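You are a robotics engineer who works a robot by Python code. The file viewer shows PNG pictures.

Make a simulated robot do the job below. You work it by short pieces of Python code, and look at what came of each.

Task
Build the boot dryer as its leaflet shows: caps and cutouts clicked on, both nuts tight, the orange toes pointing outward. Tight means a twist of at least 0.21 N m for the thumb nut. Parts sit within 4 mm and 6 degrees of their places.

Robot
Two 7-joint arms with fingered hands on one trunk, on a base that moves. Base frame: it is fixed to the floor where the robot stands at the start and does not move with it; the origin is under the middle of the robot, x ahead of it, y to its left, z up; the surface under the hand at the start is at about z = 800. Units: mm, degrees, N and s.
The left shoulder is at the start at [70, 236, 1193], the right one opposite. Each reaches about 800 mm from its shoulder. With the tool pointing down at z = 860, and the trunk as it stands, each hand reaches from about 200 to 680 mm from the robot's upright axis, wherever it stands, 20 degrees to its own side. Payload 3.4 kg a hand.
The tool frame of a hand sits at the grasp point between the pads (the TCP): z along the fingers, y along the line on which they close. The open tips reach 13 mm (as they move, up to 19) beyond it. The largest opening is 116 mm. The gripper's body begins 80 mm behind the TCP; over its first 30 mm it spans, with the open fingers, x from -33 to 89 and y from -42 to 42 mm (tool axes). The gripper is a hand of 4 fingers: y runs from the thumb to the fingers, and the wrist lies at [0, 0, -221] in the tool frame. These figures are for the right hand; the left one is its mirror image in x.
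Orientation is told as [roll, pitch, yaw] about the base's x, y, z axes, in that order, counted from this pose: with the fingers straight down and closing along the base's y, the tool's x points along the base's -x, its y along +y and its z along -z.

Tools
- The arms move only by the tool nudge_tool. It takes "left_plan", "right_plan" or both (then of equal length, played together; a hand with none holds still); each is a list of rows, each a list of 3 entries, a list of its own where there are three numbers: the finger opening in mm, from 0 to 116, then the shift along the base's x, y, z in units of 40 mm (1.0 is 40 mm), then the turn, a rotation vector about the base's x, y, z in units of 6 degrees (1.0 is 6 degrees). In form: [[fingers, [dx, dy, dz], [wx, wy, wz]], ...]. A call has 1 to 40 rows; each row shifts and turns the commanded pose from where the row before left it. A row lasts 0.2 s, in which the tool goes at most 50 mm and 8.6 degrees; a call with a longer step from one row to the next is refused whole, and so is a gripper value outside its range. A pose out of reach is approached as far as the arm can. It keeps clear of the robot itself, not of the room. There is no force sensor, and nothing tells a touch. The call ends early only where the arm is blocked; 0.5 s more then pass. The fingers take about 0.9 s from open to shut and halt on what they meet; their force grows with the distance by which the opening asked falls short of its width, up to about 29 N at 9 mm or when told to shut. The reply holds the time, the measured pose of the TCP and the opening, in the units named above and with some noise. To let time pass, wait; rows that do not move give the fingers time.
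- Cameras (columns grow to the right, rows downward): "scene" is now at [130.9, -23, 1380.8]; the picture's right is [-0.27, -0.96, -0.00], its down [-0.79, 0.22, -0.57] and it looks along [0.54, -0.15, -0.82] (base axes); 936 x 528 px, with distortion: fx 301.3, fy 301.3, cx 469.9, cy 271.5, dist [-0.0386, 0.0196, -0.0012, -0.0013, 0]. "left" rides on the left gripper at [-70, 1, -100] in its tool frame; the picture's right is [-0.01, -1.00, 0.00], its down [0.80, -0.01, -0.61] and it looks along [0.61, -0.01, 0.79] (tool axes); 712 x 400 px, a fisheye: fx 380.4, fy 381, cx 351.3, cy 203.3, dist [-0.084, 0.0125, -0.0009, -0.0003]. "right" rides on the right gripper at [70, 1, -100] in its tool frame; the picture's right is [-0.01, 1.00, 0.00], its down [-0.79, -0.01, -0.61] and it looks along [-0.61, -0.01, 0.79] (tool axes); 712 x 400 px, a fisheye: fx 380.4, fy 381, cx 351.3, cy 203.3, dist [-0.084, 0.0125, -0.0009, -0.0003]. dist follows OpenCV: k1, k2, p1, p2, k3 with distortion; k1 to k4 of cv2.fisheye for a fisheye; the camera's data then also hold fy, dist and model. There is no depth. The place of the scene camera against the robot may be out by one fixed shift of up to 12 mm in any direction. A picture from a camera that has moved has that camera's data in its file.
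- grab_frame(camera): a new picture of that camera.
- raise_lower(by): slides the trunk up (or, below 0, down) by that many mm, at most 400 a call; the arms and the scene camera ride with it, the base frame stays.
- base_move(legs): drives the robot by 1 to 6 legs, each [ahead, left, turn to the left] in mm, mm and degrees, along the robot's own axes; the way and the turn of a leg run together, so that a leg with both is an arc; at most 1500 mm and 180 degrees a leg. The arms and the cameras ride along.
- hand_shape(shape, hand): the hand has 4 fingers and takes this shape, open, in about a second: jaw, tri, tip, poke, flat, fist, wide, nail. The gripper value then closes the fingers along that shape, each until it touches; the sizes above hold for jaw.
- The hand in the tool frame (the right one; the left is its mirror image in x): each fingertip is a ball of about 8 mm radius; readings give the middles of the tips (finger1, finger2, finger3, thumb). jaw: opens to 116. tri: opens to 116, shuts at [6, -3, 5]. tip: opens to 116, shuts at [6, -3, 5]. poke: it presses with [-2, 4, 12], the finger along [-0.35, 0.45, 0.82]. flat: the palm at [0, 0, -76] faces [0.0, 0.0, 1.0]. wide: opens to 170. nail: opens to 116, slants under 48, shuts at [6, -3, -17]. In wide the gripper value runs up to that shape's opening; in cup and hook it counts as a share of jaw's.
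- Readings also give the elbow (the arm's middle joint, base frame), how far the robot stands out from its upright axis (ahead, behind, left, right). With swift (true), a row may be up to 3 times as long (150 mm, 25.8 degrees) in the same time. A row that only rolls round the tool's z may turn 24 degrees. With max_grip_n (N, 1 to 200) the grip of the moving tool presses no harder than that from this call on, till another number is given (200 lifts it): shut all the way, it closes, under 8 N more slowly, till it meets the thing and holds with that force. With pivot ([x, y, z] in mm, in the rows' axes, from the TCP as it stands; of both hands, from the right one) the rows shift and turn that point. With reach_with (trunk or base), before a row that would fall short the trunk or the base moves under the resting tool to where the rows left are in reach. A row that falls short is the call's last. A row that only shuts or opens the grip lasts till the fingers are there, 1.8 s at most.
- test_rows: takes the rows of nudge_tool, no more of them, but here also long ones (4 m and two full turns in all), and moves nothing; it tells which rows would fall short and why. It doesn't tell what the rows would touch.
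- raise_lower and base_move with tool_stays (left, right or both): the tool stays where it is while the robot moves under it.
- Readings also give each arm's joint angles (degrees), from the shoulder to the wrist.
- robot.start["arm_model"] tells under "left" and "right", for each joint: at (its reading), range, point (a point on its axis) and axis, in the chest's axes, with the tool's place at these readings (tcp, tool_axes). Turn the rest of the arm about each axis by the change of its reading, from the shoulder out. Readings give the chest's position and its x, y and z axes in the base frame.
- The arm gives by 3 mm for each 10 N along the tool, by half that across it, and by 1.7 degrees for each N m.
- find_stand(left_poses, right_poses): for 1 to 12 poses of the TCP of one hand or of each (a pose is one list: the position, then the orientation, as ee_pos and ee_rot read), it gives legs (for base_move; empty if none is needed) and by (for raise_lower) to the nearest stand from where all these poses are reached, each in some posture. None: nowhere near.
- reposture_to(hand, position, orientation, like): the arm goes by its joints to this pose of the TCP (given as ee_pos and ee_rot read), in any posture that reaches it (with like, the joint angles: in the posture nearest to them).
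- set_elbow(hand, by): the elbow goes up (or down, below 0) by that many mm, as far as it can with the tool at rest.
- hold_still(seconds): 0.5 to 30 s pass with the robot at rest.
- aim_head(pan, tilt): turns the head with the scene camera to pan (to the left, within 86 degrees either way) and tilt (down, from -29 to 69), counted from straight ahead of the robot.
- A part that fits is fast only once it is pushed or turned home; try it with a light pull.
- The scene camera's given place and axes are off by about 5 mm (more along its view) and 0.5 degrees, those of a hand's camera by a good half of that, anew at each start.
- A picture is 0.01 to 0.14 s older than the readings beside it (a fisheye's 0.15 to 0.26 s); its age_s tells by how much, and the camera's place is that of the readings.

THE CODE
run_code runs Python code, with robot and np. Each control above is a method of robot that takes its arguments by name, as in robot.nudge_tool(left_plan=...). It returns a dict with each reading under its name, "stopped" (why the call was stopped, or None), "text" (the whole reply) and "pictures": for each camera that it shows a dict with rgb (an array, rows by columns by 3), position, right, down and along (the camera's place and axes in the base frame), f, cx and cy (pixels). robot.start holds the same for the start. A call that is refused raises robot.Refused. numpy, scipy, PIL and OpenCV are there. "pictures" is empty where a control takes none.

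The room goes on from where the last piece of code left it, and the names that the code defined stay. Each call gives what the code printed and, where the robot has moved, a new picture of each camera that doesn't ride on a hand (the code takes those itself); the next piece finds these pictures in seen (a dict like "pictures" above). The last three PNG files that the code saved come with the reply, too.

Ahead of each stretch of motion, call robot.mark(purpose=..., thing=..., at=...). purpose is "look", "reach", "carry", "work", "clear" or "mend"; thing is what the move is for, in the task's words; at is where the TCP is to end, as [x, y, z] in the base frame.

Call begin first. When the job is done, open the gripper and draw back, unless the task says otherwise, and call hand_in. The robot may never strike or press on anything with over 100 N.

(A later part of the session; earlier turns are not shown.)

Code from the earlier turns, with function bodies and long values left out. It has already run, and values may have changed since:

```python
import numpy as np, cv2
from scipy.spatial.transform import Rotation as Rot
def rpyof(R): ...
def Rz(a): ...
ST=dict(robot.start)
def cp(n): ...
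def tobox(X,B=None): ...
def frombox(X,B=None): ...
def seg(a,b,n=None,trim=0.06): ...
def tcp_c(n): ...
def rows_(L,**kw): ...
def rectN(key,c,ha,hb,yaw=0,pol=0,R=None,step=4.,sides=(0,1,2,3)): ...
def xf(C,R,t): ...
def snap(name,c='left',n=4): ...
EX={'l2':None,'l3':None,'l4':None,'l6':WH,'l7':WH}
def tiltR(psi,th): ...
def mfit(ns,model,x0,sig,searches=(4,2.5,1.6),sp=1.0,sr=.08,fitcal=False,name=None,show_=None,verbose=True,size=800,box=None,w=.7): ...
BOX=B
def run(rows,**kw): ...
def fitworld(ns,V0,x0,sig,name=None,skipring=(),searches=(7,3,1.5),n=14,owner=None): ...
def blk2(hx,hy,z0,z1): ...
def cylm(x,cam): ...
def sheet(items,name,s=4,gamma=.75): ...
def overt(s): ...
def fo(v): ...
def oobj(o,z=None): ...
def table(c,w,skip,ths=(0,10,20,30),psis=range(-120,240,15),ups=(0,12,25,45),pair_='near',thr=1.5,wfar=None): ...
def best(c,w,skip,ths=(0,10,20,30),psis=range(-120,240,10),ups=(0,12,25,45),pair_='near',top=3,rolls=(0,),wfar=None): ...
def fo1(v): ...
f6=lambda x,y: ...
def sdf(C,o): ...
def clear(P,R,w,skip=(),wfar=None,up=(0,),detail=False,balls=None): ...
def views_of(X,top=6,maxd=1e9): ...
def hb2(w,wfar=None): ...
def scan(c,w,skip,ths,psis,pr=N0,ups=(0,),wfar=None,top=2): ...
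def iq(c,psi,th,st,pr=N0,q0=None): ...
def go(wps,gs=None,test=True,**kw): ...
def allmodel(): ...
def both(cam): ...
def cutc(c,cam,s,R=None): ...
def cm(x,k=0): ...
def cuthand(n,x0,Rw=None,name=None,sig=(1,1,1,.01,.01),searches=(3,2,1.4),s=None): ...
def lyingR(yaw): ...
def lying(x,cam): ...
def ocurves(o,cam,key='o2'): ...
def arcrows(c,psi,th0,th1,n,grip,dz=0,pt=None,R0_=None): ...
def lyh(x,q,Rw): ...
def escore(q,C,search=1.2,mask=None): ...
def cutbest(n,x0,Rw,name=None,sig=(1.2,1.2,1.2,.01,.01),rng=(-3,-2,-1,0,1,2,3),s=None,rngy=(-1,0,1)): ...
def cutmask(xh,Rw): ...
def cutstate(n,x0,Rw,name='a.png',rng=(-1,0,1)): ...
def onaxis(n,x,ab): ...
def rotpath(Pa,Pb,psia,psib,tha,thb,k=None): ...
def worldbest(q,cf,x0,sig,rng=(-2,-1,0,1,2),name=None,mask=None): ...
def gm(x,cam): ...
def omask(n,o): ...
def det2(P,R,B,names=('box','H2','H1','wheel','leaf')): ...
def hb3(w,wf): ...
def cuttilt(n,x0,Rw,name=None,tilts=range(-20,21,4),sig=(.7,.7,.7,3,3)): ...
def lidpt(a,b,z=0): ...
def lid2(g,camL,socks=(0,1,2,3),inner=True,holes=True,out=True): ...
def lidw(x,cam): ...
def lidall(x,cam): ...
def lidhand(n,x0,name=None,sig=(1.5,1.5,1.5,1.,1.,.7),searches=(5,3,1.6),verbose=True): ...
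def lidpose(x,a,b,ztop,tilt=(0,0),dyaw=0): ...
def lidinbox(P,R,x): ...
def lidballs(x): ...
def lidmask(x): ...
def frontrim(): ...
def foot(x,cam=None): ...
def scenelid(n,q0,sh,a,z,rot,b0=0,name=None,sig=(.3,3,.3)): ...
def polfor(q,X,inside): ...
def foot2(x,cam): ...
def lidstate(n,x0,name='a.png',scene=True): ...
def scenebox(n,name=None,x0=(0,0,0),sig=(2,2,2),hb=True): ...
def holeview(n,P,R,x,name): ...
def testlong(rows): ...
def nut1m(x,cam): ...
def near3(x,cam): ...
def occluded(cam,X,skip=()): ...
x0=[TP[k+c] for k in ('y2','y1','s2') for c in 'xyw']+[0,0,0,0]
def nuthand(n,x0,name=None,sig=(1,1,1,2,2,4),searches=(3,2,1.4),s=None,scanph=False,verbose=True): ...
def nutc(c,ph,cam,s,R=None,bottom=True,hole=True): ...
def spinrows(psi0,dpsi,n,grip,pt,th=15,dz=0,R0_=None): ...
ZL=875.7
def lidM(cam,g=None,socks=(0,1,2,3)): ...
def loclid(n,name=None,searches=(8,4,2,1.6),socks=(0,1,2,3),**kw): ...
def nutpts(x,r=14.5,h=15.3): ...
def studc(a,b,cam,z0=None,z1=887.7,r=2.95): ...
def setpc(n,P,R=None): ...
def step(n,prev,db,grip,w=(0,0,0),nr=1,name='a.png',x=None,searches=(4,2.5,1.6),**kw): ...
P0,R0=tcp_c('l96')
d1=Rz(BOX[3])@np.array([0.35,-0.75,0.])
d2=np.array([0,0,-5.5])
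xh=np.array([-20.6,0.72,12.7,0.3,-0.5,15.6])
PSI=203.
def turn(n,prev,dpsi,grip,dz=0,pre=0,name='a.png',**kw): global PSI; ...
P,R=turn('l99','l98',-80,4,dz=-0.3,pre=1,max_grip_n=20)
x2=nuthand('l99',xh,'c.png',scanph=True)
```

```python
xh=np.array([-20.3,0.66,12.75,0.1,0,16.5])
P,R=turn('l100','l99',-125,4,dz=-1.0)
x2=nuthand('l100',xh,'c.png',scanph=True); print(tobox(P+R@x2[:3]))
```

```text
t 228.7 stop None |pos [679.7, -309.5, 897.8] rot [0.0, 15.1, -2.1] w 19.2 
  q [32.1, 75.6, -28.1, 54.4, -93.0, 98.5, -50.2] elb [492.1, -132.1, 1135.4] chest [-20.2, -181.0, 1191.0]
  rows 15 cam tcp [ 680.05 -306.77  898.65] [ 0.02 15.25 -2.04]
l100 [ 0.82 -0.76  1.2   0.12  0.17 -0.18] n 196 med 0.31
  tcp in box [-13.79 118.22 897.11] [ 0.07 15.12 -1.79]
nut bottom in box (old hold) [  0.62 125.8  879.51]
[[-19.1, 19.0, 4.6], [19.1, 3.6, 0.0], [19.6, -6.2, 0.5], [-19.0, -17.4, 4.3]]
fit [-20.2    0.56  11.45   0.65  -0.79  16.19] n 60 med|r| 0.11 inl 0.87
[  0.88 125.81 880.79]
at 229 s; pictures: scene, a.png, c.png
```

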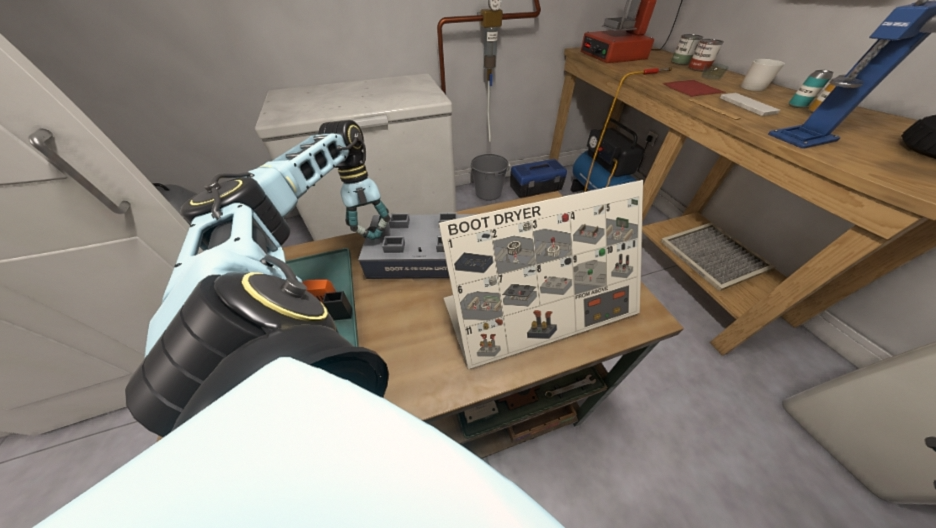

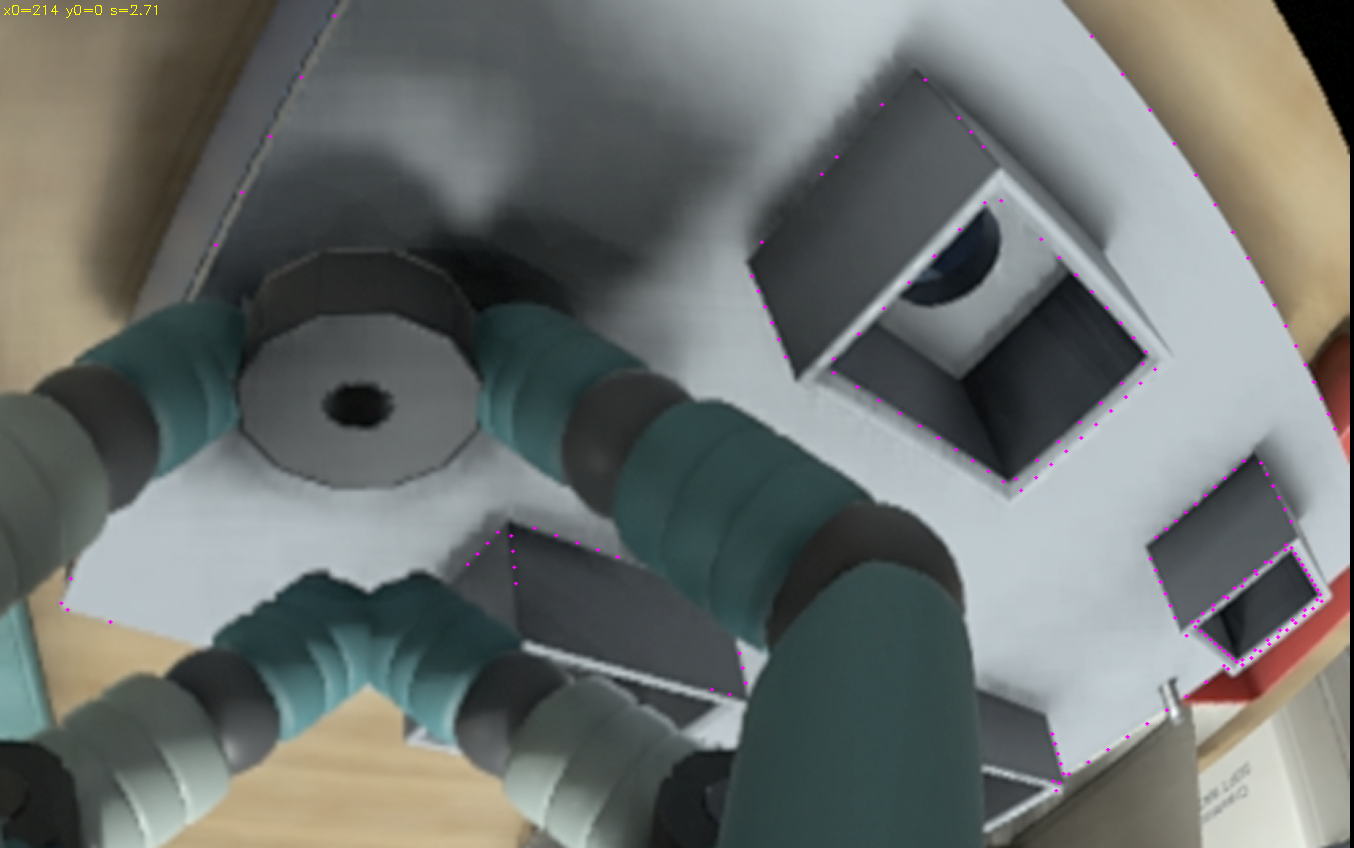

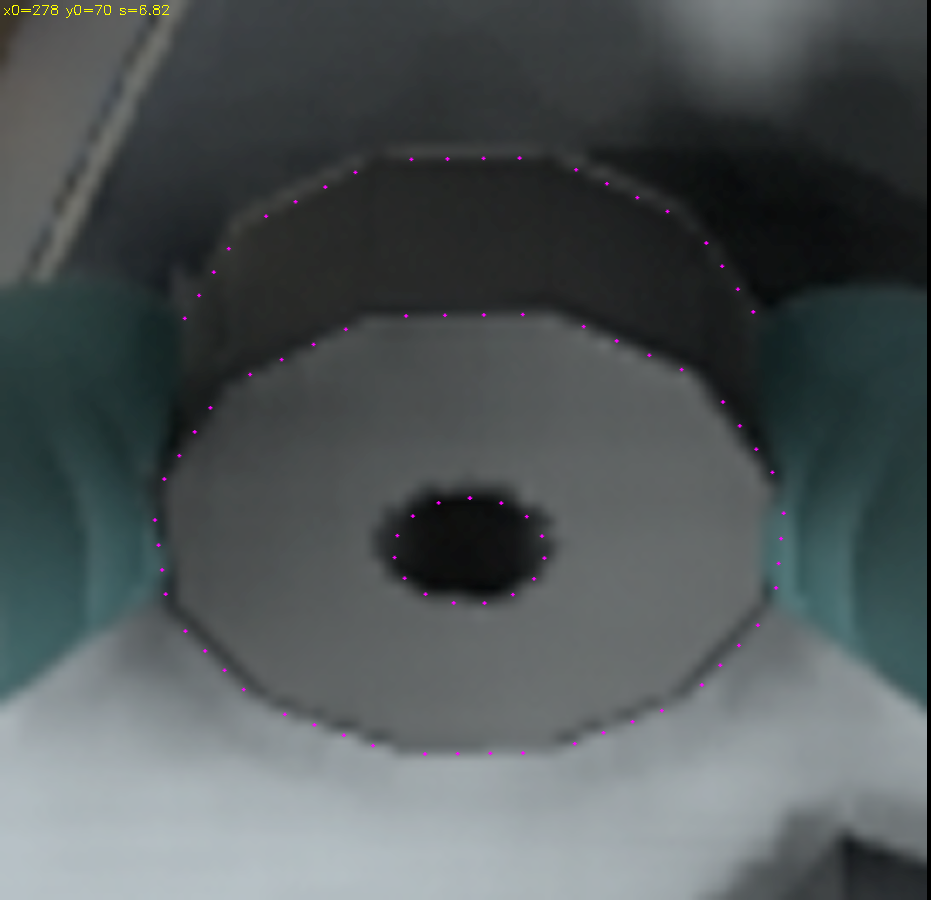

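```python
xh=np.array([-20.0,0.6,12.4,0.1,0,16.3])
for dp in (-100,-115,-130,-145):
    N=int(np.ceil(abs(dp)/8.4)); print(dp,robot.test_rows(left_plan=spinrows(PSI,dp,N,4,xh[:3]))['text'][:400])
```

```text
-100 every row is in reach
left fingertips at the last pose, as now bent (base frame): [[715.0, -313.0, 887.0], [708.0, -276.0, 901.0], [698.0, -274.0, 901.0], [679.0, -306.0, 888.0]]
-115 every row is in reach
left fingertips at the last pose, as now bent (base frame): [[714.0, -318.0, 887.0], [716.0, -279.0, 901.0], [707.0, -275.0, 901.0], [680.0, -301.0, 888.0]]
-130 every row is in reach
left fingertips at the last pose, as now bent (base frame): [[711.0, -322.0, 887.0], [723.0, -285.0, 901.0], [716.0, -279.0, 901.0], [683.0, -297.0, 888.0]]
-145 every row is in reach
left fingertips at the last pose, as now bent (base frame): [[707.0, -325.0, 887.0], [728.0, -293.0, 901.0], [723.0, -284.0, 901.0], [686.0, -294.0, 888.0]]
at 229 s; pictures: scene
```

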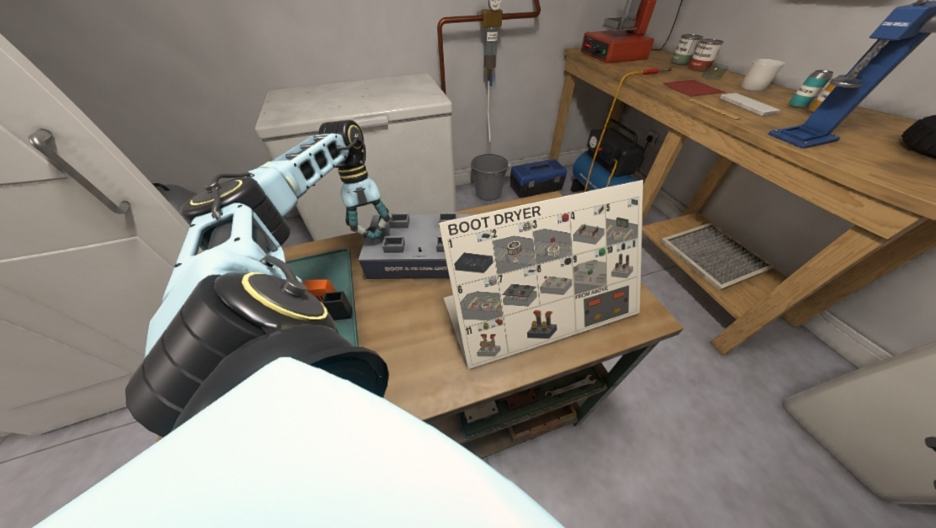

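```python
P,R=turn('l101','l100',-125,4,dz=-0.6)
x2=nuthand('l101',xh,'c.png',scanph=True)
def nutz(n,x,b=125.4,a=0.):
    P,R=tcp_c(n); c=tobox(P+R@x[:3]); cam=tobox(cp(n)['position']); v=c+[0,0,11]-cam; v/=np.linalg.norm(v); e=np.array([a,b])-c[:2]; s=e@v[:2]/(v[:2]@v[:2]); c2=c+s*v
    print(n,'free',c,'on axis',c2,'in hand',R.T@(frombox(c2)-P),'phase',round(x[5],1)); return c2
nutz('l101',x2)
```

```text
t 232.3 stop None |pos [706.1, -295.6, 897.7] rot [0.1, 15.2, -126.8] w 19.3 
  q [29.9, 86.5, -40.7, 77.3, -104.9, 84.7, -155.9] elb [493.9, -99.6, 1173.1] chest [-20.1, -180.8, 1191.0]
  rows 15 cam tcp [ 705.62 -294.28  898.21] [   0.12   15.23 -126.74]
l101 [ 0.3  -2.21 -0.32  0.02  0.13 -0.23] n 61 med 0.81
  tcp in box [  2.24 140.67 896.62] [   0.23   15.21 -126.46]
nut bottom in box (old hold) [  0.29 124.73 879.41]
[[-19.1, 19.0, 4.6], [19.1, 3.6, 0.0], [19.6, -6.2, 0.5], [-19.0, -17.4, 4.3]]
fit [-19.95   0.58  11.69   0.34  -1.3   17.08] n 49 med|r| 0.13 inl 0.9
l101 free [  0.24 124.6  880.11] on axis [  0.38 125.33 879.32] in hand [-19.44   0.59  12.66] phase 17.1
at 232 s; pictures: scene, a.png, c.png
```

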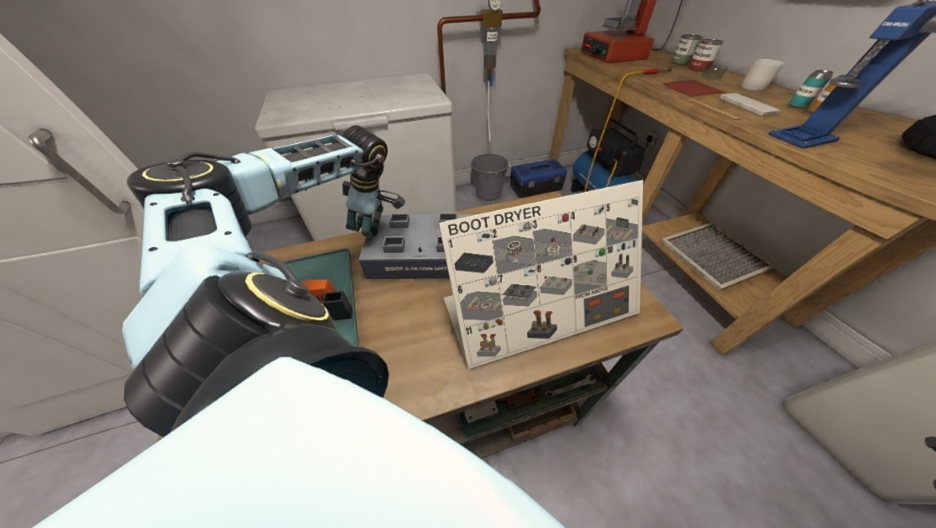

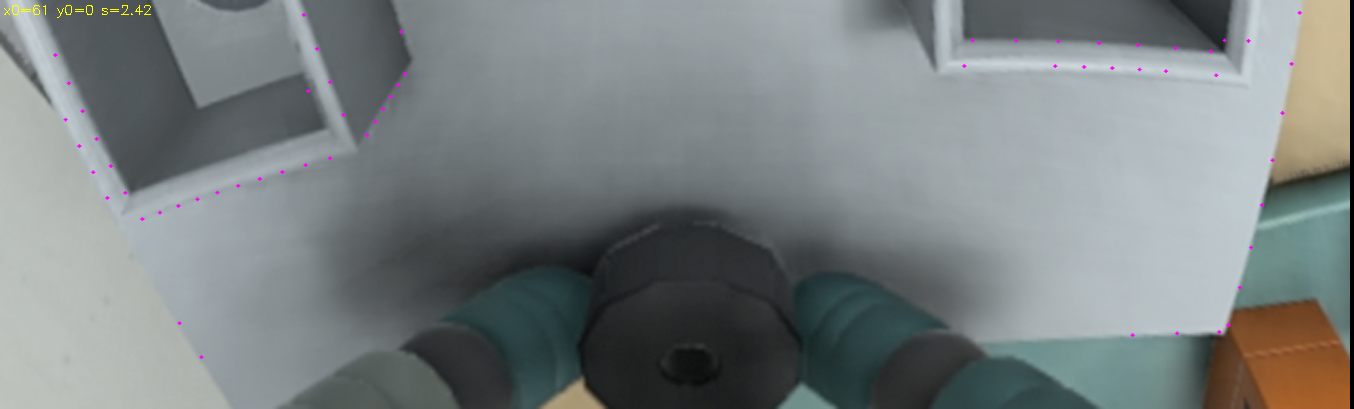

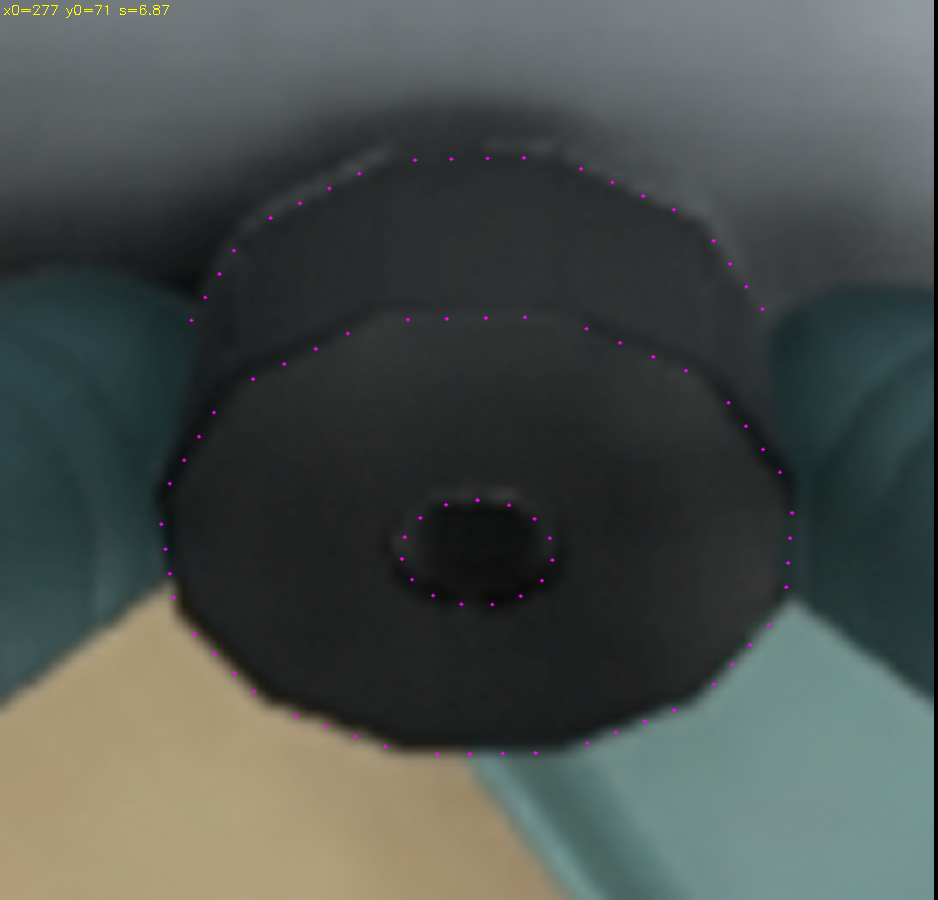

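```python
XG=np.array([-21.2,0.8,14.2])
def helix(psi0,dpsi,grip,pt,lift,net,dxy=(0,0),up=5,down=5,th=15):
    N=int(np.ceil(abs(dpsi)/8.5)); dz=np.zeros(N); dz[:up]+=lift*np.hanning(up+2)[1:-1]/np.hanning(up+2).sum(); dz[-down:]+=(net-lift)*np.hanning(down+2)[1:-1]/np.hanning(down+2).sum()
    rows=spinrows(psi0,dpsi,N,grip,pt,dz=dz,th=th)
    for r in rows: r[1][0]+=dxy[0]/40/N; r[1][1]+=dxy[1]/40/N
    return rows
def rowposes(rows,P,R):
    out=[]
    for g,d,w in rows:
        P=P+np.array(d)*40; R=Rot.from_rotvec(np.array(w)*6,degrees=True).as_matrix()@R; out.append((P,R))
    return out
P,R=tcp_c('l101'); lag=2.4
Pc=P-[0,0,lag]; Rc=tiltR(PSI,15)
piv=np.array([-19.8,0.6,12.4])
rows=helix(PSI,332,38,piv,lag+13,0)
Pe,Re=rowposes(rows,Pc,Rc)[-1]; tgt=frombox([0,125.4,879.3])-Re@XG; print(tgt-Pe)
rows=helix(PSI,332,38,piv,lag+13,(tgt-Pe)[2],dxy=(tgt-Pe)[:2])
B=hb2(38); ps=rowposes(rows,Pc,Rc)
print([ (round(PSI+8.3*(i+1)),clear(p,r,38,skip=('box',),balls=B,detail=True)[0]) for i,(p,r) in enumerate(ps)][::2])
print(robot.test_rows(left_plan=rows)['text'])
```

```text
[0.86 1.07 4.28]
[(-119, ('sRL', 24.1)), (-102, ('sFL', 19.6)), (-86, ('sFL', 14.7)), (-69, ('sFL', 12.0)), (-52, ('sFL', 14.3)), (-36, ('sFL', 13.2)), (-19, ('sFL', 6.6)), (-2, ('sFL', 7.2)), (14, ('sRL', 13.0)), (31, ('sRL', 17.8)), (47, ('sRL', 9.1)), (64, ('sRL', 5.7)), (81, ('sRL', 10.9)), (97, ('sFL', 18.2)), (114, ('sRL', 13.6)), (130, ('sRL', 6.2)), (147, ('sRL', 8.2)), (164, ('sRL', 16.0)), (180, ('sRL', 14.0)), (197, ('sRL', 9.4))]
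every row is in reach
left fingertips at the last pose, as now bent (base frame): [[705.0, -325.0, 891.0], [731.0, -296.0, 906.0], [726.0, -287.0, 906.0], [689.0, -291.0, 892.0]]
at 232 s; pictures: scene
```

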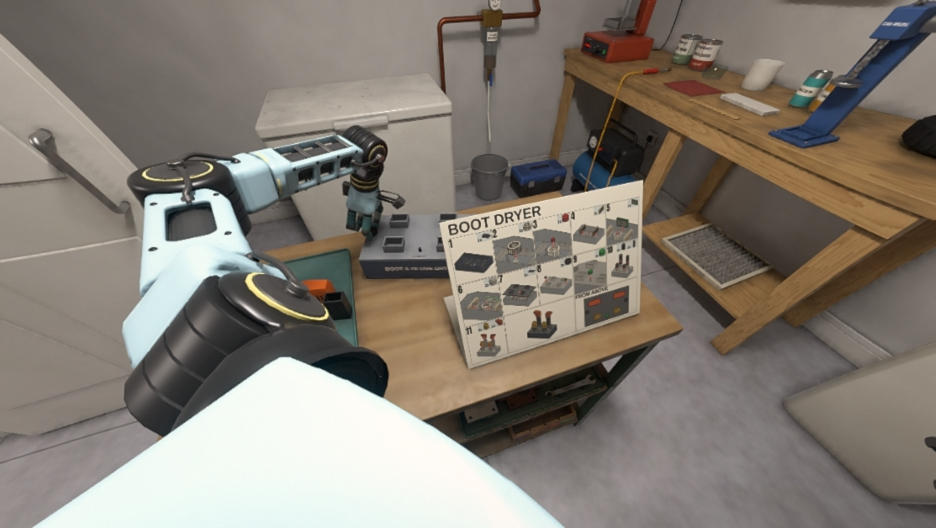

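```python
robot.mark(purpose='work',thing='thumb nut',at=[float(v) for v in tgt])
rows_([(38,[0,0,lag],[0,0,0],1),(38,[0,0,0],[0,0,0],2)],max_grip_n=200); print(ST['left_fingertips'])
rows=helix(PSI,332,38,piv,13,(tgt-Pe)[2]-lag,dxy=(tgt-Pe)[:2])
run(rows); PSI+=332
snap('l102'); EX['l102']=nutpts(XG); setpc('l102',tgt)
P,R=loclid('l102','a.png',size=900,searches=(8,5,2.5,1.6)); print(ST['left_fingertips'])
x0=np.r_[R.T@(frombox([0,125.4,879.3])-P),0,0,15]; print(x0)
x2=nuthand('l102',x0,'c.png',scanph=True); nutz('l102',x2)
```

```text
t 233.5 stop None |pos [706.7, -295.5, 897.7] rot [0.0, 15.2, -126.8] w 38.3 
  q [30.0, 86.5, -40.6, 77.3, -104.8, 84.9, -156.0] elb [493.9, -99.6, 1173.1] chest [-20.1, -182.1, 1191.1]
  cam tcp [ 707.09 -293.58  898.83] [   0.     15.18 -126.8 ]
[[-18.8, 27.6, 5.1], [18.4, 25.9, 4.0], [19.2, -25.2, 4.7], [-19.1, -27.4, 4.2]]
t 242.1 stop None |pos [712.5, -300.4, 901.2] rot [-0.1, 14.9, -154.9] w 38.3 
  q [-33.3, 128.2, -24.7, 83.0, -52.1, 40.6, 170.2] elb [471.2, -185.9, 1312.3] chest [-19.3, -180.8, 1193.5]
  rows 40 cam tcp [ 712.45 -297.87  900.5 ] [  -0.16   14.91 -154.83]
Traceback (most recent call last):
  File "code190", line 5, in <module>
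    snap('l102'); EX['l102']=nutpts(XG); setpc('l102',tgt)
                             ~~~~~~^^^^
  File "code178", line 15, in nutpts
    Rn=RWN@Rot.from_rotvec([x[3],x[4],0],degrees=True).as_matrix()
                            ~^^^
IndexError: index 3 is out of bounds for axis 0 with size 3
at 242 s; pictures: scene
```

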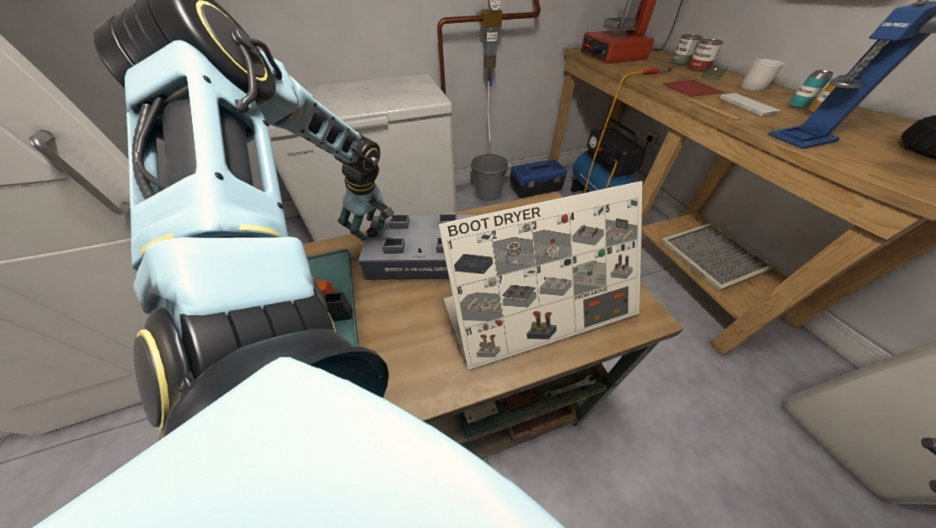

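```python
EX['l102']=nutpts(np.r_[XG,0,0,0]); setpc('l102',tgt+[0,0,1])
P,R=loclid('l102','a.png',size=900,searches=(8,5,2.5,1.6)); print(ST['left_fingertips'])
x0=np.r_[R.T@(frombox([0,125.4,879.3])-P),0,0,15]; print(x0)
x2=nuthand('l102',x0,'c.png',scanph=True); nutz('l102',x2)
```

```text
l102 [ 0.24 -2.83 -2.68 -0.   -0.04  0.13] n 87 med 0.47
  tcp in box [  8.3  139.14 899.91] [  -0.24   14.91 -154.96]
[[-18.8, 27.6, 5.1], [18.4, 26.5, 5.1], [19.2, -25.2, 4.7], [-19.1, -27.4, 4.2]]
[-20.71   1.93  15.8    0.     0.    15.  ]
fit [-21.66   1.39  14.62   0.04  -0.52  15.28] n 79 med|r| 0.31 inl 0.82
l102 free [ -1.17 124.77 880.21] on axis [ -0.4  125.72 878.81] in hand [-20.83   1.41  16.28] phase 15.3
at 242 s; pictures: a.png, c.png
```

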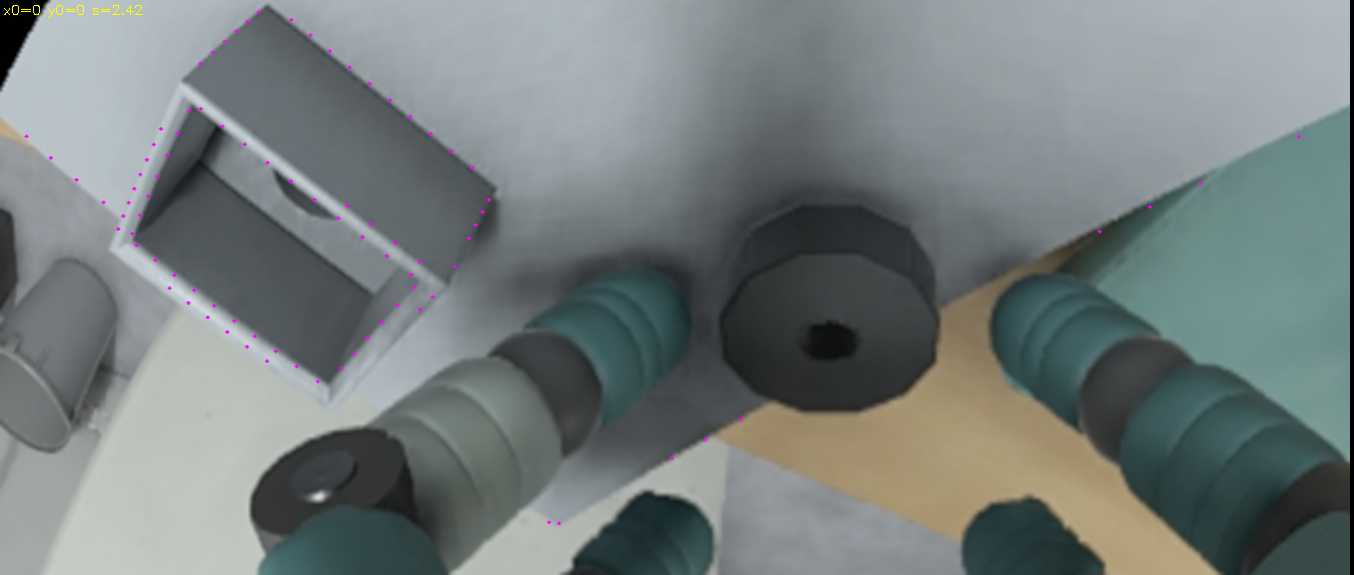

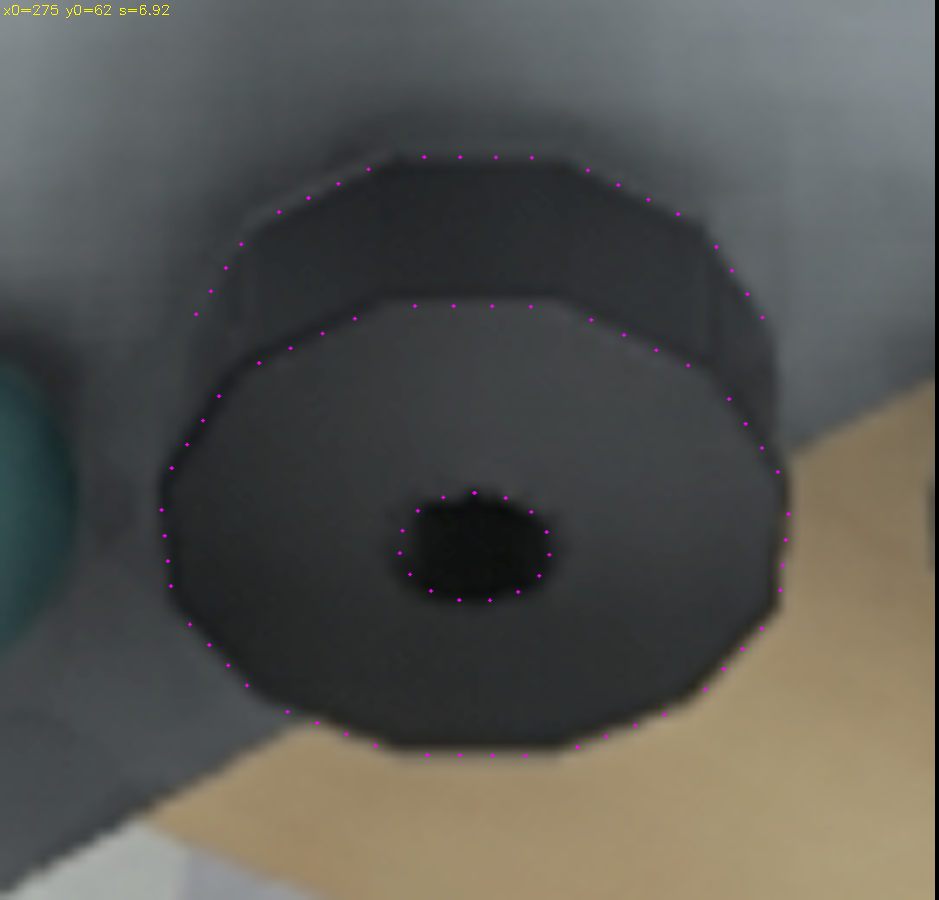

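```python
d=R@(np.array([-20.95,1.45,15.9])-XG)
rows_([(30,d,[0,0,0],1),(4,[0,0,0],[0,0,0],1)],max_grip_n=20); print(ST['left_fingertips'])
snap('l103'); EX['l103']=nutpts(np.r_[XG,0,0,0]); setpc('l103',P+d); P,R=loclid('l103',searches=(5,2.5,1.6))
x2=nuthand('l103',np.r_[XG,0,0,15.3],'b.png'); nutz('l103',x2)
xh=np.r_[XG+[0.3,0,0],0,0,x2[5]]
P,R=turn('l104','l103',-170,4,dz=-1.2)
x2=nuthand('l104',xh,'c.png',scanph=True); nutz('l104',x2)
```

```text
t 244.2 stop None |pos [711.9, -300.1, 899.3] rot [-0.1, 14.9, -154.9] w 17.6 
  q [-33.8, 128.0, -24.5, 82.9, -52.2, 40.4, 170.2] elb [472.2, -185.3, 1311.9] chest [-20.0, -180.5, 1192.3]
  cam tcp [ 712.76 -297.9   898.82] [  -0.21   14.86 -155.01]
[[-19.1, 20.2, 4.4], [19.0, 5.2, 2.1], [18.1, -6.5, 1.9], [-19.2, -17.1, 4.1]]
l103 [-0.14 -2.77 -1.66 -0.02 -0.    0.03] n 95 med 0.25
  tcp in box [  9.35 139.77 897.69] [  -0.23   14.88 -155.03]
fit [-20.93   1.48  13.01   0.91  -0.01  14.79] n 64 med|r| 0.17 inl 0.94
l103 free [  0.11 125.57 879.73] on axis [ -0.02 125.41 879.95] in hand [-21.07   1.47  12.75] phase 14.8
t 249.1 stop None |pos [683.6, -320.1, 897.5] rot [-0.2, 15.3, 35.0] w 16.8 
  q [16.1, 82.9, -22.1, 60.6, -78.1, 84.9, -14.2] elb [491.9, -103.9, 1160.3] chest [-21.0, -180.9, 1193.2]
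  rows 21 cam tcp [ 682.43 -319.16  898.52] [-0.12 15.36 35.05]
l104 [-0.08 -1.59  0.24  0.12  0.12 -0.12] n 172 med 0.28
  tcp in box [ -5.67 110.22 896.92] [-0.1  15.24 35.22]
nut bottom in box (old hold) [  1.26 125.14 877.72]
[[-19.1, 20.2, 4.4], [19.0, 5.2, 2.1], [18.1, -6.5, 1.9], [-19.2, -17.1, 4.1]]
fit [-20.1    2.02  13.07   0.23  -0.11  -4.26] n 55 med|r| 0.44 inl 0.65
l104 free [ -0.04 125.28 879.02] on axis [  0.02 125.39 879.15] in hand [-20.18   2.01  12.91] phase -4.3
at 249 s; pictures: scene, b.png, a.png, c.png
```

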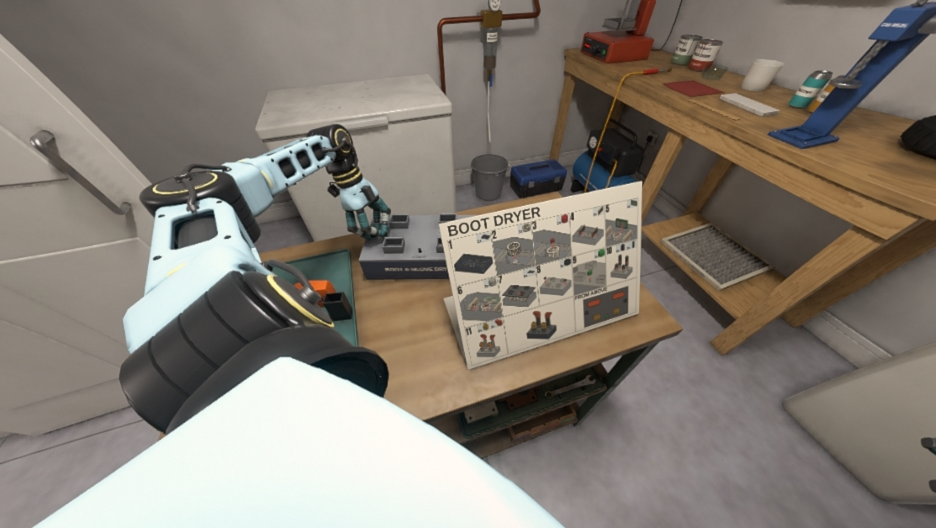

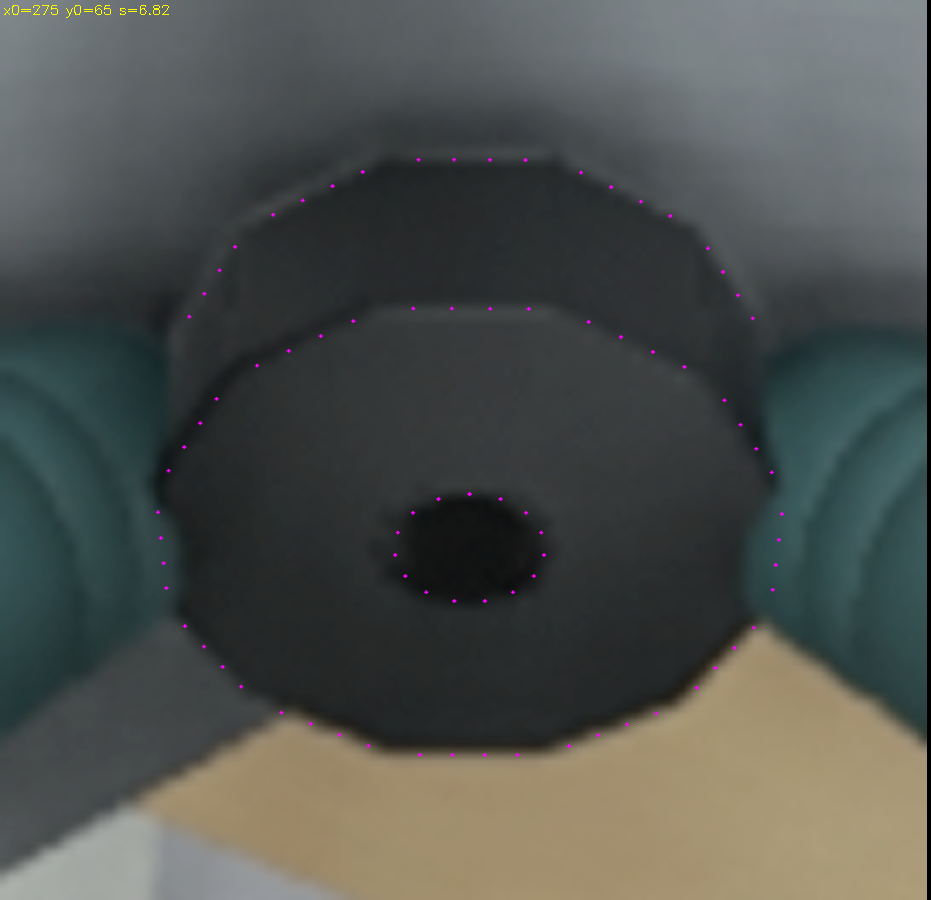

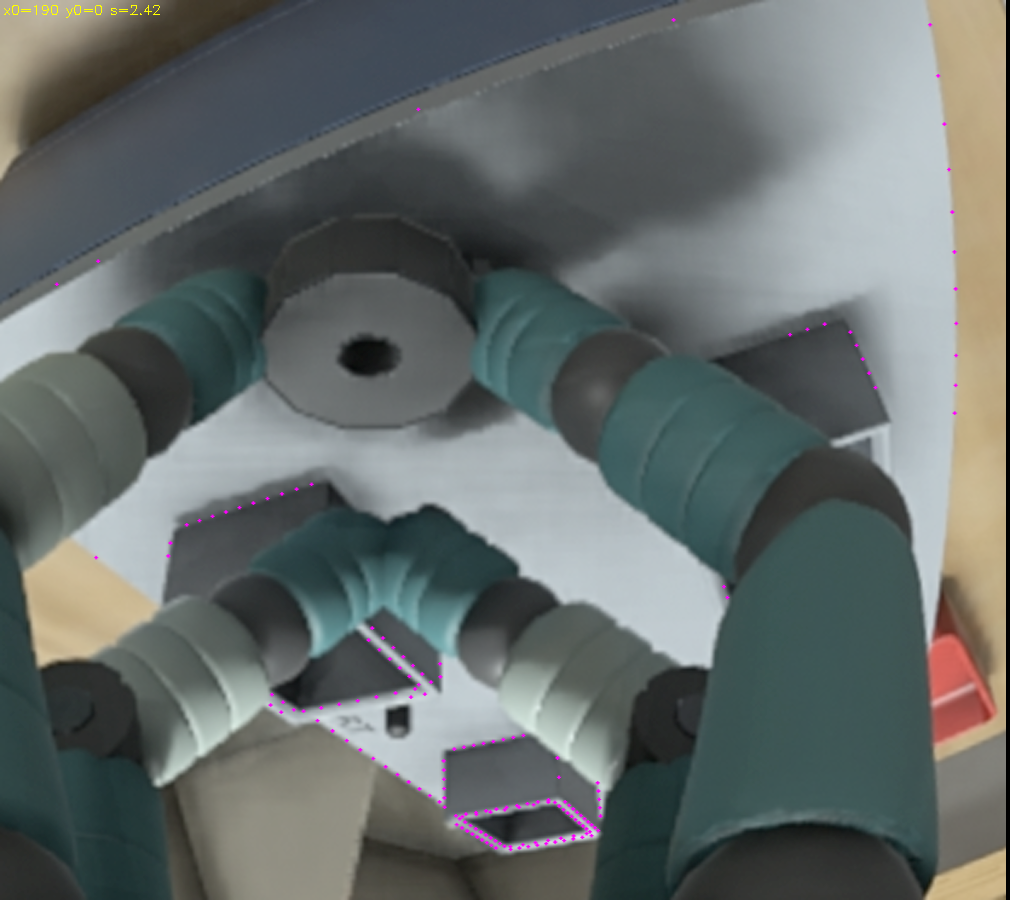

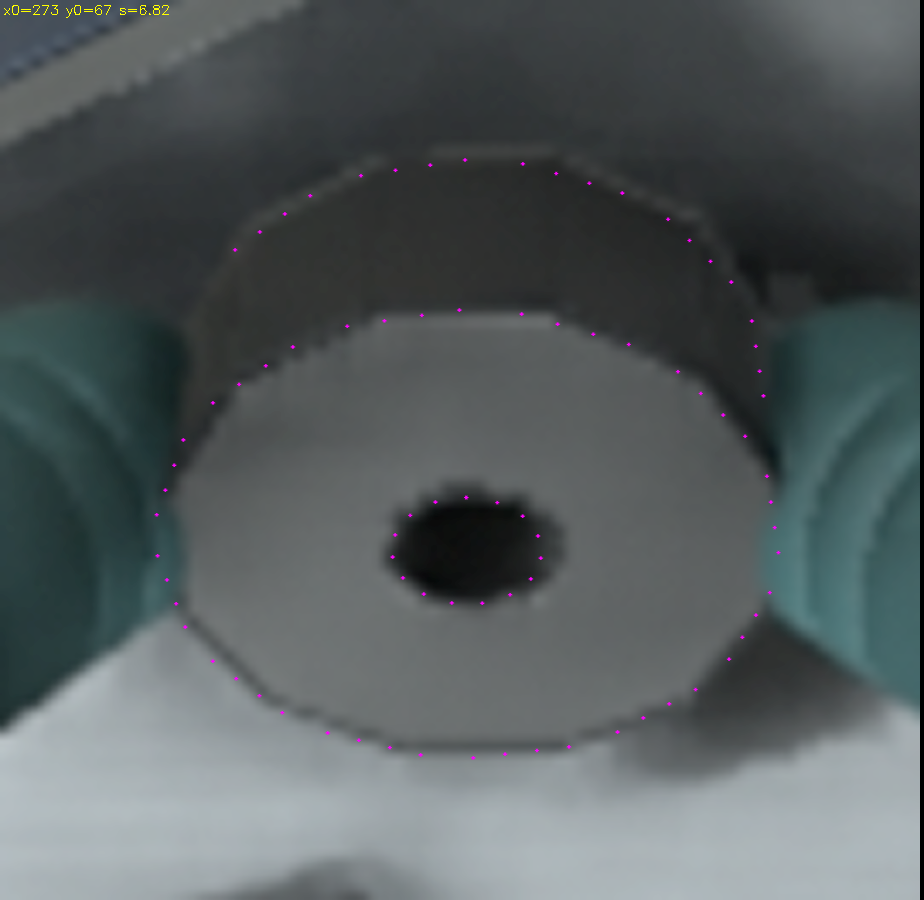

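```python
SG=dict(A=84.44,B=144.35,fa=-45.7,ra=45.7,fb=63.55,oa=17.35,ob=23.04,zs=21.07,ta=15.6,tb=21.4,ia=14.3,ib=20.1,zi=19.5,zf=0.0)
def sockc(g,i,camL):
    a,b=[(g['fa'],g['fb']),(g['fa'],-g['fb']),(g['ra'],g['fb']),(g['ra'],-g['fb'])][i]
    a0,b0=[(-45.7,63.5),(-45.7,-63.5),(45.7,63.5),(45.7,-63.5)][i]; v=camL-[a0,b0,0]; oa,ob,zs=g['oa'],g['ob'],g['zs']; C=[]
    def side(sa,sb,ha,hb,z,n=9,trim=.12): return seg(np.array([a+sa*ha-abs(sb)*ha,b+sb*hb-abs(sa)*hb,z]),np.array([a+sa*ha+abs(sb)*ha,b+sb*hb+abs(sa)*hb,z]),n=n,trim=trim)
    good={}
    for sa,sb,h in ((1,0,17.3),(-1,0,17.3),(0,1,23),(0,-1,23)):
        o=sa*v[0]+sb*v[1]-h   # camera outside that wall by
        good[(sa,sb)]=o>15
        if o>15:
            C+=[side(sa,sb,oa,ob,0),side(sa,sb,oa,ob,zs)]
            if o>1.2*(v[2]-21): C.append(side(sa,sb,g['ta'],g['tb'],zs))
        elif o<-18:
            C.append(side(sa,sb,g['ia'],g['ib'],g['zi']))
    for sa in (1,-1):
        for sb in (1,-1):
            if good[(sa,0)] or good[(0,sb)]: C.append(seg([a+sa*oa,b+sb*ob,0],[a+sa*oa,b+sb*ob,zs],n=6,trim=.15))
    return C
def lidM2(cam,g=None,socks=(0,1,2,3),B=None,zl=None):
    g=g or SG; B=BOX if B is None else B; zl=ZL if zl is None else zl; camL=tobox(cam)-[0,0,ZL]; T=lambda C:xf(C,Rz(B[3]),B[:3]+[0,0,zl])
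    M=[('box',T(rectN('lo',[0,0,0],g['A'],g['B'],step=8)))]
    for i,k in enumerate(('sFL','sFR','sRL','sRR')):
        if i in socks: M.append((k,T(sockc(g,i,camL))))
    return M
ks=['A','B','fa','ra','fb','oa','ob','zs','ta','tb','ia','ib','zi']
def gm(x): g=dict(SG); g.update(zip(ks,x)); return g
ns=['l94','l95','l96','l97','l98','l99','l100','l101','l102','l103','l104']
SKIP=('box',)
x=mfit(ns,lambda x,c:lidM2(c,gm(x)),[SG[k] for k in ks],[.3,.3,.5,.5,.5,.5,.5,.5,.7,.7,.5,.5,1.],searches=(3,2,1.5),sp=2.5,sr=.1,name='a.png',show_=['l99'])
print(gm(x))
```

```text
l94 [ 0.42 -2.25 -1.43 -0.01  0.    0.11] n 68 med 0.1
l95 [-0.47 -3.27 -1.38 -0.   -0.01  0.15] n 73 med 0.09
l96 [ 0.7  -2.32 -2.2  -0.01 -0.01 -0.04] n 73 med 0.09
l97 [ 0.56 -2.65 -0.28 -0.01  0.01 -0.02] n 77 med 0.06
l98 [-1.33 -1.76 -1.07  0.    0.02  0.13] n 73 med 0.08
l99 [-1.22 -1.28 -1.35  0.01  0.22 -0.01] n 137 med 0.18
l100 [ 0.31 -1.36  0.91 -0.02  0.24 -0.13] n 155 med 0.13
l101 [ 0.25 -1.28  0.07  0.    0.04 -0.02] n 33 med 0.24
l102 [ 0.18 -3.02 -2.53 -0.03 -0.04  0.12] n 65 med 0.19
l103 [ 0.04 -2.87 -1.7  -0.01  0.   -0.03] n 76 med 0.07
l104 [-0.34 -2.02 -0.45  0.07  0.11 -0.05] n 139 med 0.2
x [ 84.65 144.23 -45.96  45.87  63.68  17.41  23.31  21.55  15.6   20.01  14.49  20.47  20.43]
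{'A': np.float64(84.65306780550335), 'B': np.float64(144.23402504452), 'fa': np.float64(-45.95888473351167), 'ra': np.float64(45.867491934167205), 'fb': np.float64(63.677507909912485), 'oa': np.float64(17.414432671367884), 'ob': np.float64(23.31164719101123), 'zs': np.float64(21.55290123764692), 'ta': np.float64(15.59944432111547), 'tb': np.float64(20.010816659197697), 'ia': np.float64(14.488916876048496), 'ib': np.float64(20.46953953652289), 'zi': np.float64(20.428994417361267), 'zf': 0.0}
at 249 s; pictures: a.png
```

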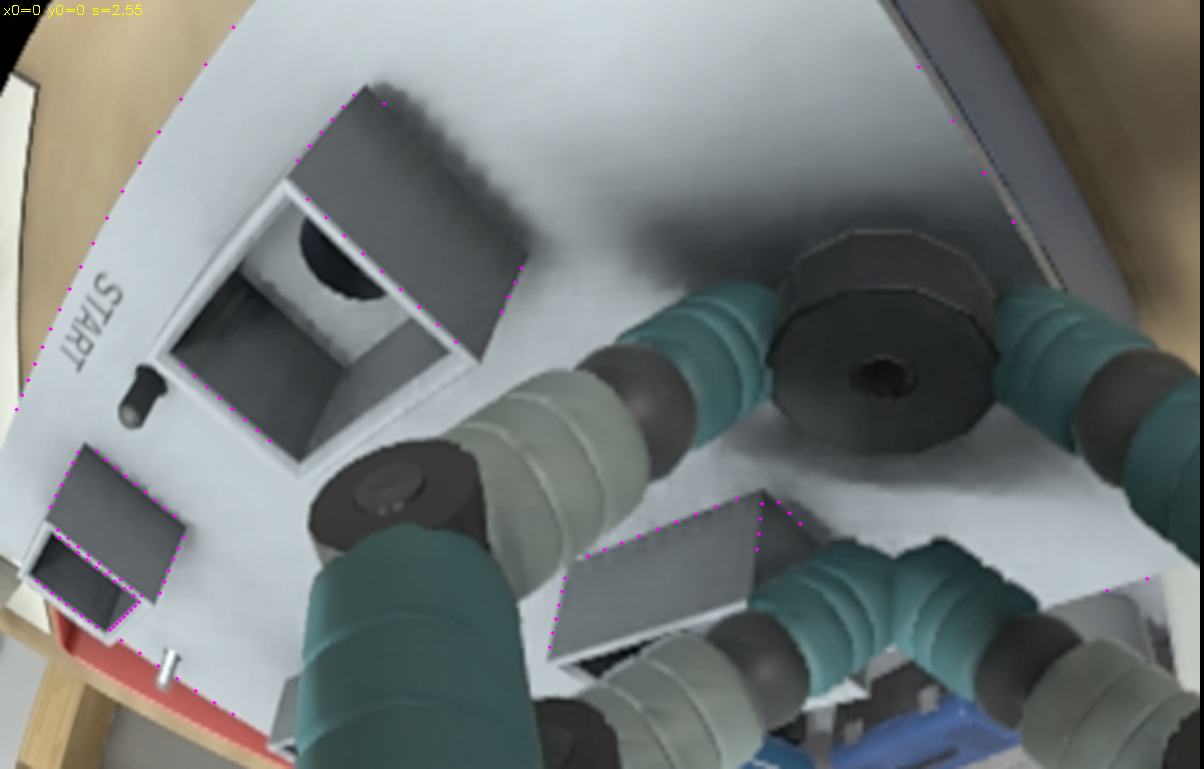

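```python
SG=gm(x); SG['tb']=21.4
def loclid(n,name=None,searches=(8,4,2,1.6),socks=(0,1,2,3),**kw):
    global SKIP
    old=SKIP; SKIP=('box',)
    Mo=lidM2(cp(n)['position'],socks=socks); mfit([n],lambda x,c:Mo,[],[],searches=searches,sp=2.5,sr=.1,name=name,**kw); SKIP=old; P,R=tcp_c(n); print('  tcp in box',tobox(P),rpyof(R)); return P,R
SKIP=()
for n,t in zip(['l98','l99','l100','l101','l102','l103','l104'],[0,80,205,330,330,330,500]):
    P,R=tcp_c(n); x0=np.r_[R.T@(frombox([0,125.4,879.5])-P),0,0,15.5]
    x2=nuthand(n,x0,sig=(1,1,1.5,.5,.5,3),verbose=False); print(t,tobox(P),end=' '); nutz(n,x2)
```

```text
0 [  9.69 138.37 898.43] l98 free [ -0.38 125.37 880.78] on axis [ -0.2  125.57 880.48] in hand [-20.27   0.61  13.12] phase 15.9
80 [ 14.09 118.64 897.81] l99 free [  0.03 125.98 880.21] on axis [  0.26 125.85 879.92] in hand [-19.7    0.6   13.22] phase 16.6
205 [-13.57 118.76 897.04] l100 free [  1.02 126.24 880.66] on axis [ -0.14 125.7  879.29] in hand [-19.25   0.51  13.14] phase 16.2
330 [  2.62 141.47 897.14] l101 free [  0.48 125.41 880.67] on axis [  0.46 125.32 880.78] in hand [-20.02   0.53  11.51] phase 17.0
330 [  8.35 139.13 899.7 ] l102 free [ -1.08 124.81 879.97] on axis [ -0.37 125.7  878.68] in hand [-20.84   1.4   16.19] phase 15.3
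330 [  9.13 139.79 897.6 ] l103 free [ -0.17 125.56 879.71] on axis [ -0.18 125.55 879.73] in hand [-20.98   1.43  12.91] phase 15.0
500 [ -5.57 111.   897.08] l104 free [ -0.2  125.73 878.75] on axis [ -0.29 125.56 878.54] in hand [-19.69   2.13  13.83] phase 16.7
at 249 s; pictures: none, as the robot has not moved
```

```python
xh=np.array([-20.5,0.9,13.6,0,0,16])
P,R=turn('l105','l104',-170,4,dz=-0.7)
x0=np.r_[R.T@(frombox([0,125.4,878.3])-P),0,0,15.5]
x2=nuthand('l105',x0,'c.png',sig=(1,1,1.5,.5,.5,5)); nutz('l105',x2)
```

```text
t 254.0 stop None |pos [707.8, -296.2, 897.4] rot [-0.3, 15.2, -135.2] w 17.1 
  q [28.1, 87.8, -40.6, 78.7, -104.3, 81.7, -163.2] elb [490.4, -96.2, 1178.0] chest [-20.4, -180.4, 1194.0]
  rows 21 cam tcp [ 708.37 -294.27  895.99] [  -0.3    15.08 -135.24]
l105 [ 0.2  -0.98 -2.43  0.02  0.05 -0.05] n 43 med 0.1
  tcp in box [  4.43 141.11 896.66] [  -0.29   15.06 -135.18]
nut bottom in box (old hold) [  0.19 125.39 878.19]
[[-19.3, 18.9, 3.9], [19.0, 5.2, 2.1], [18.1, -6.5, 1.9], [-18.9, -18.0, 3.8]]
fit [-20.5    0.67  12.74   0.28  -0.17  16.74] n 54 med|r| 0.12 inl 0.89
l105 free [ -0.09 125.24 879.02] on axis [ -0.03 125.41 878.83] in hand [-20.38   0.67  12.98] phase 16.7
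at 254 s; pictures: scene, a.png, c.png
```

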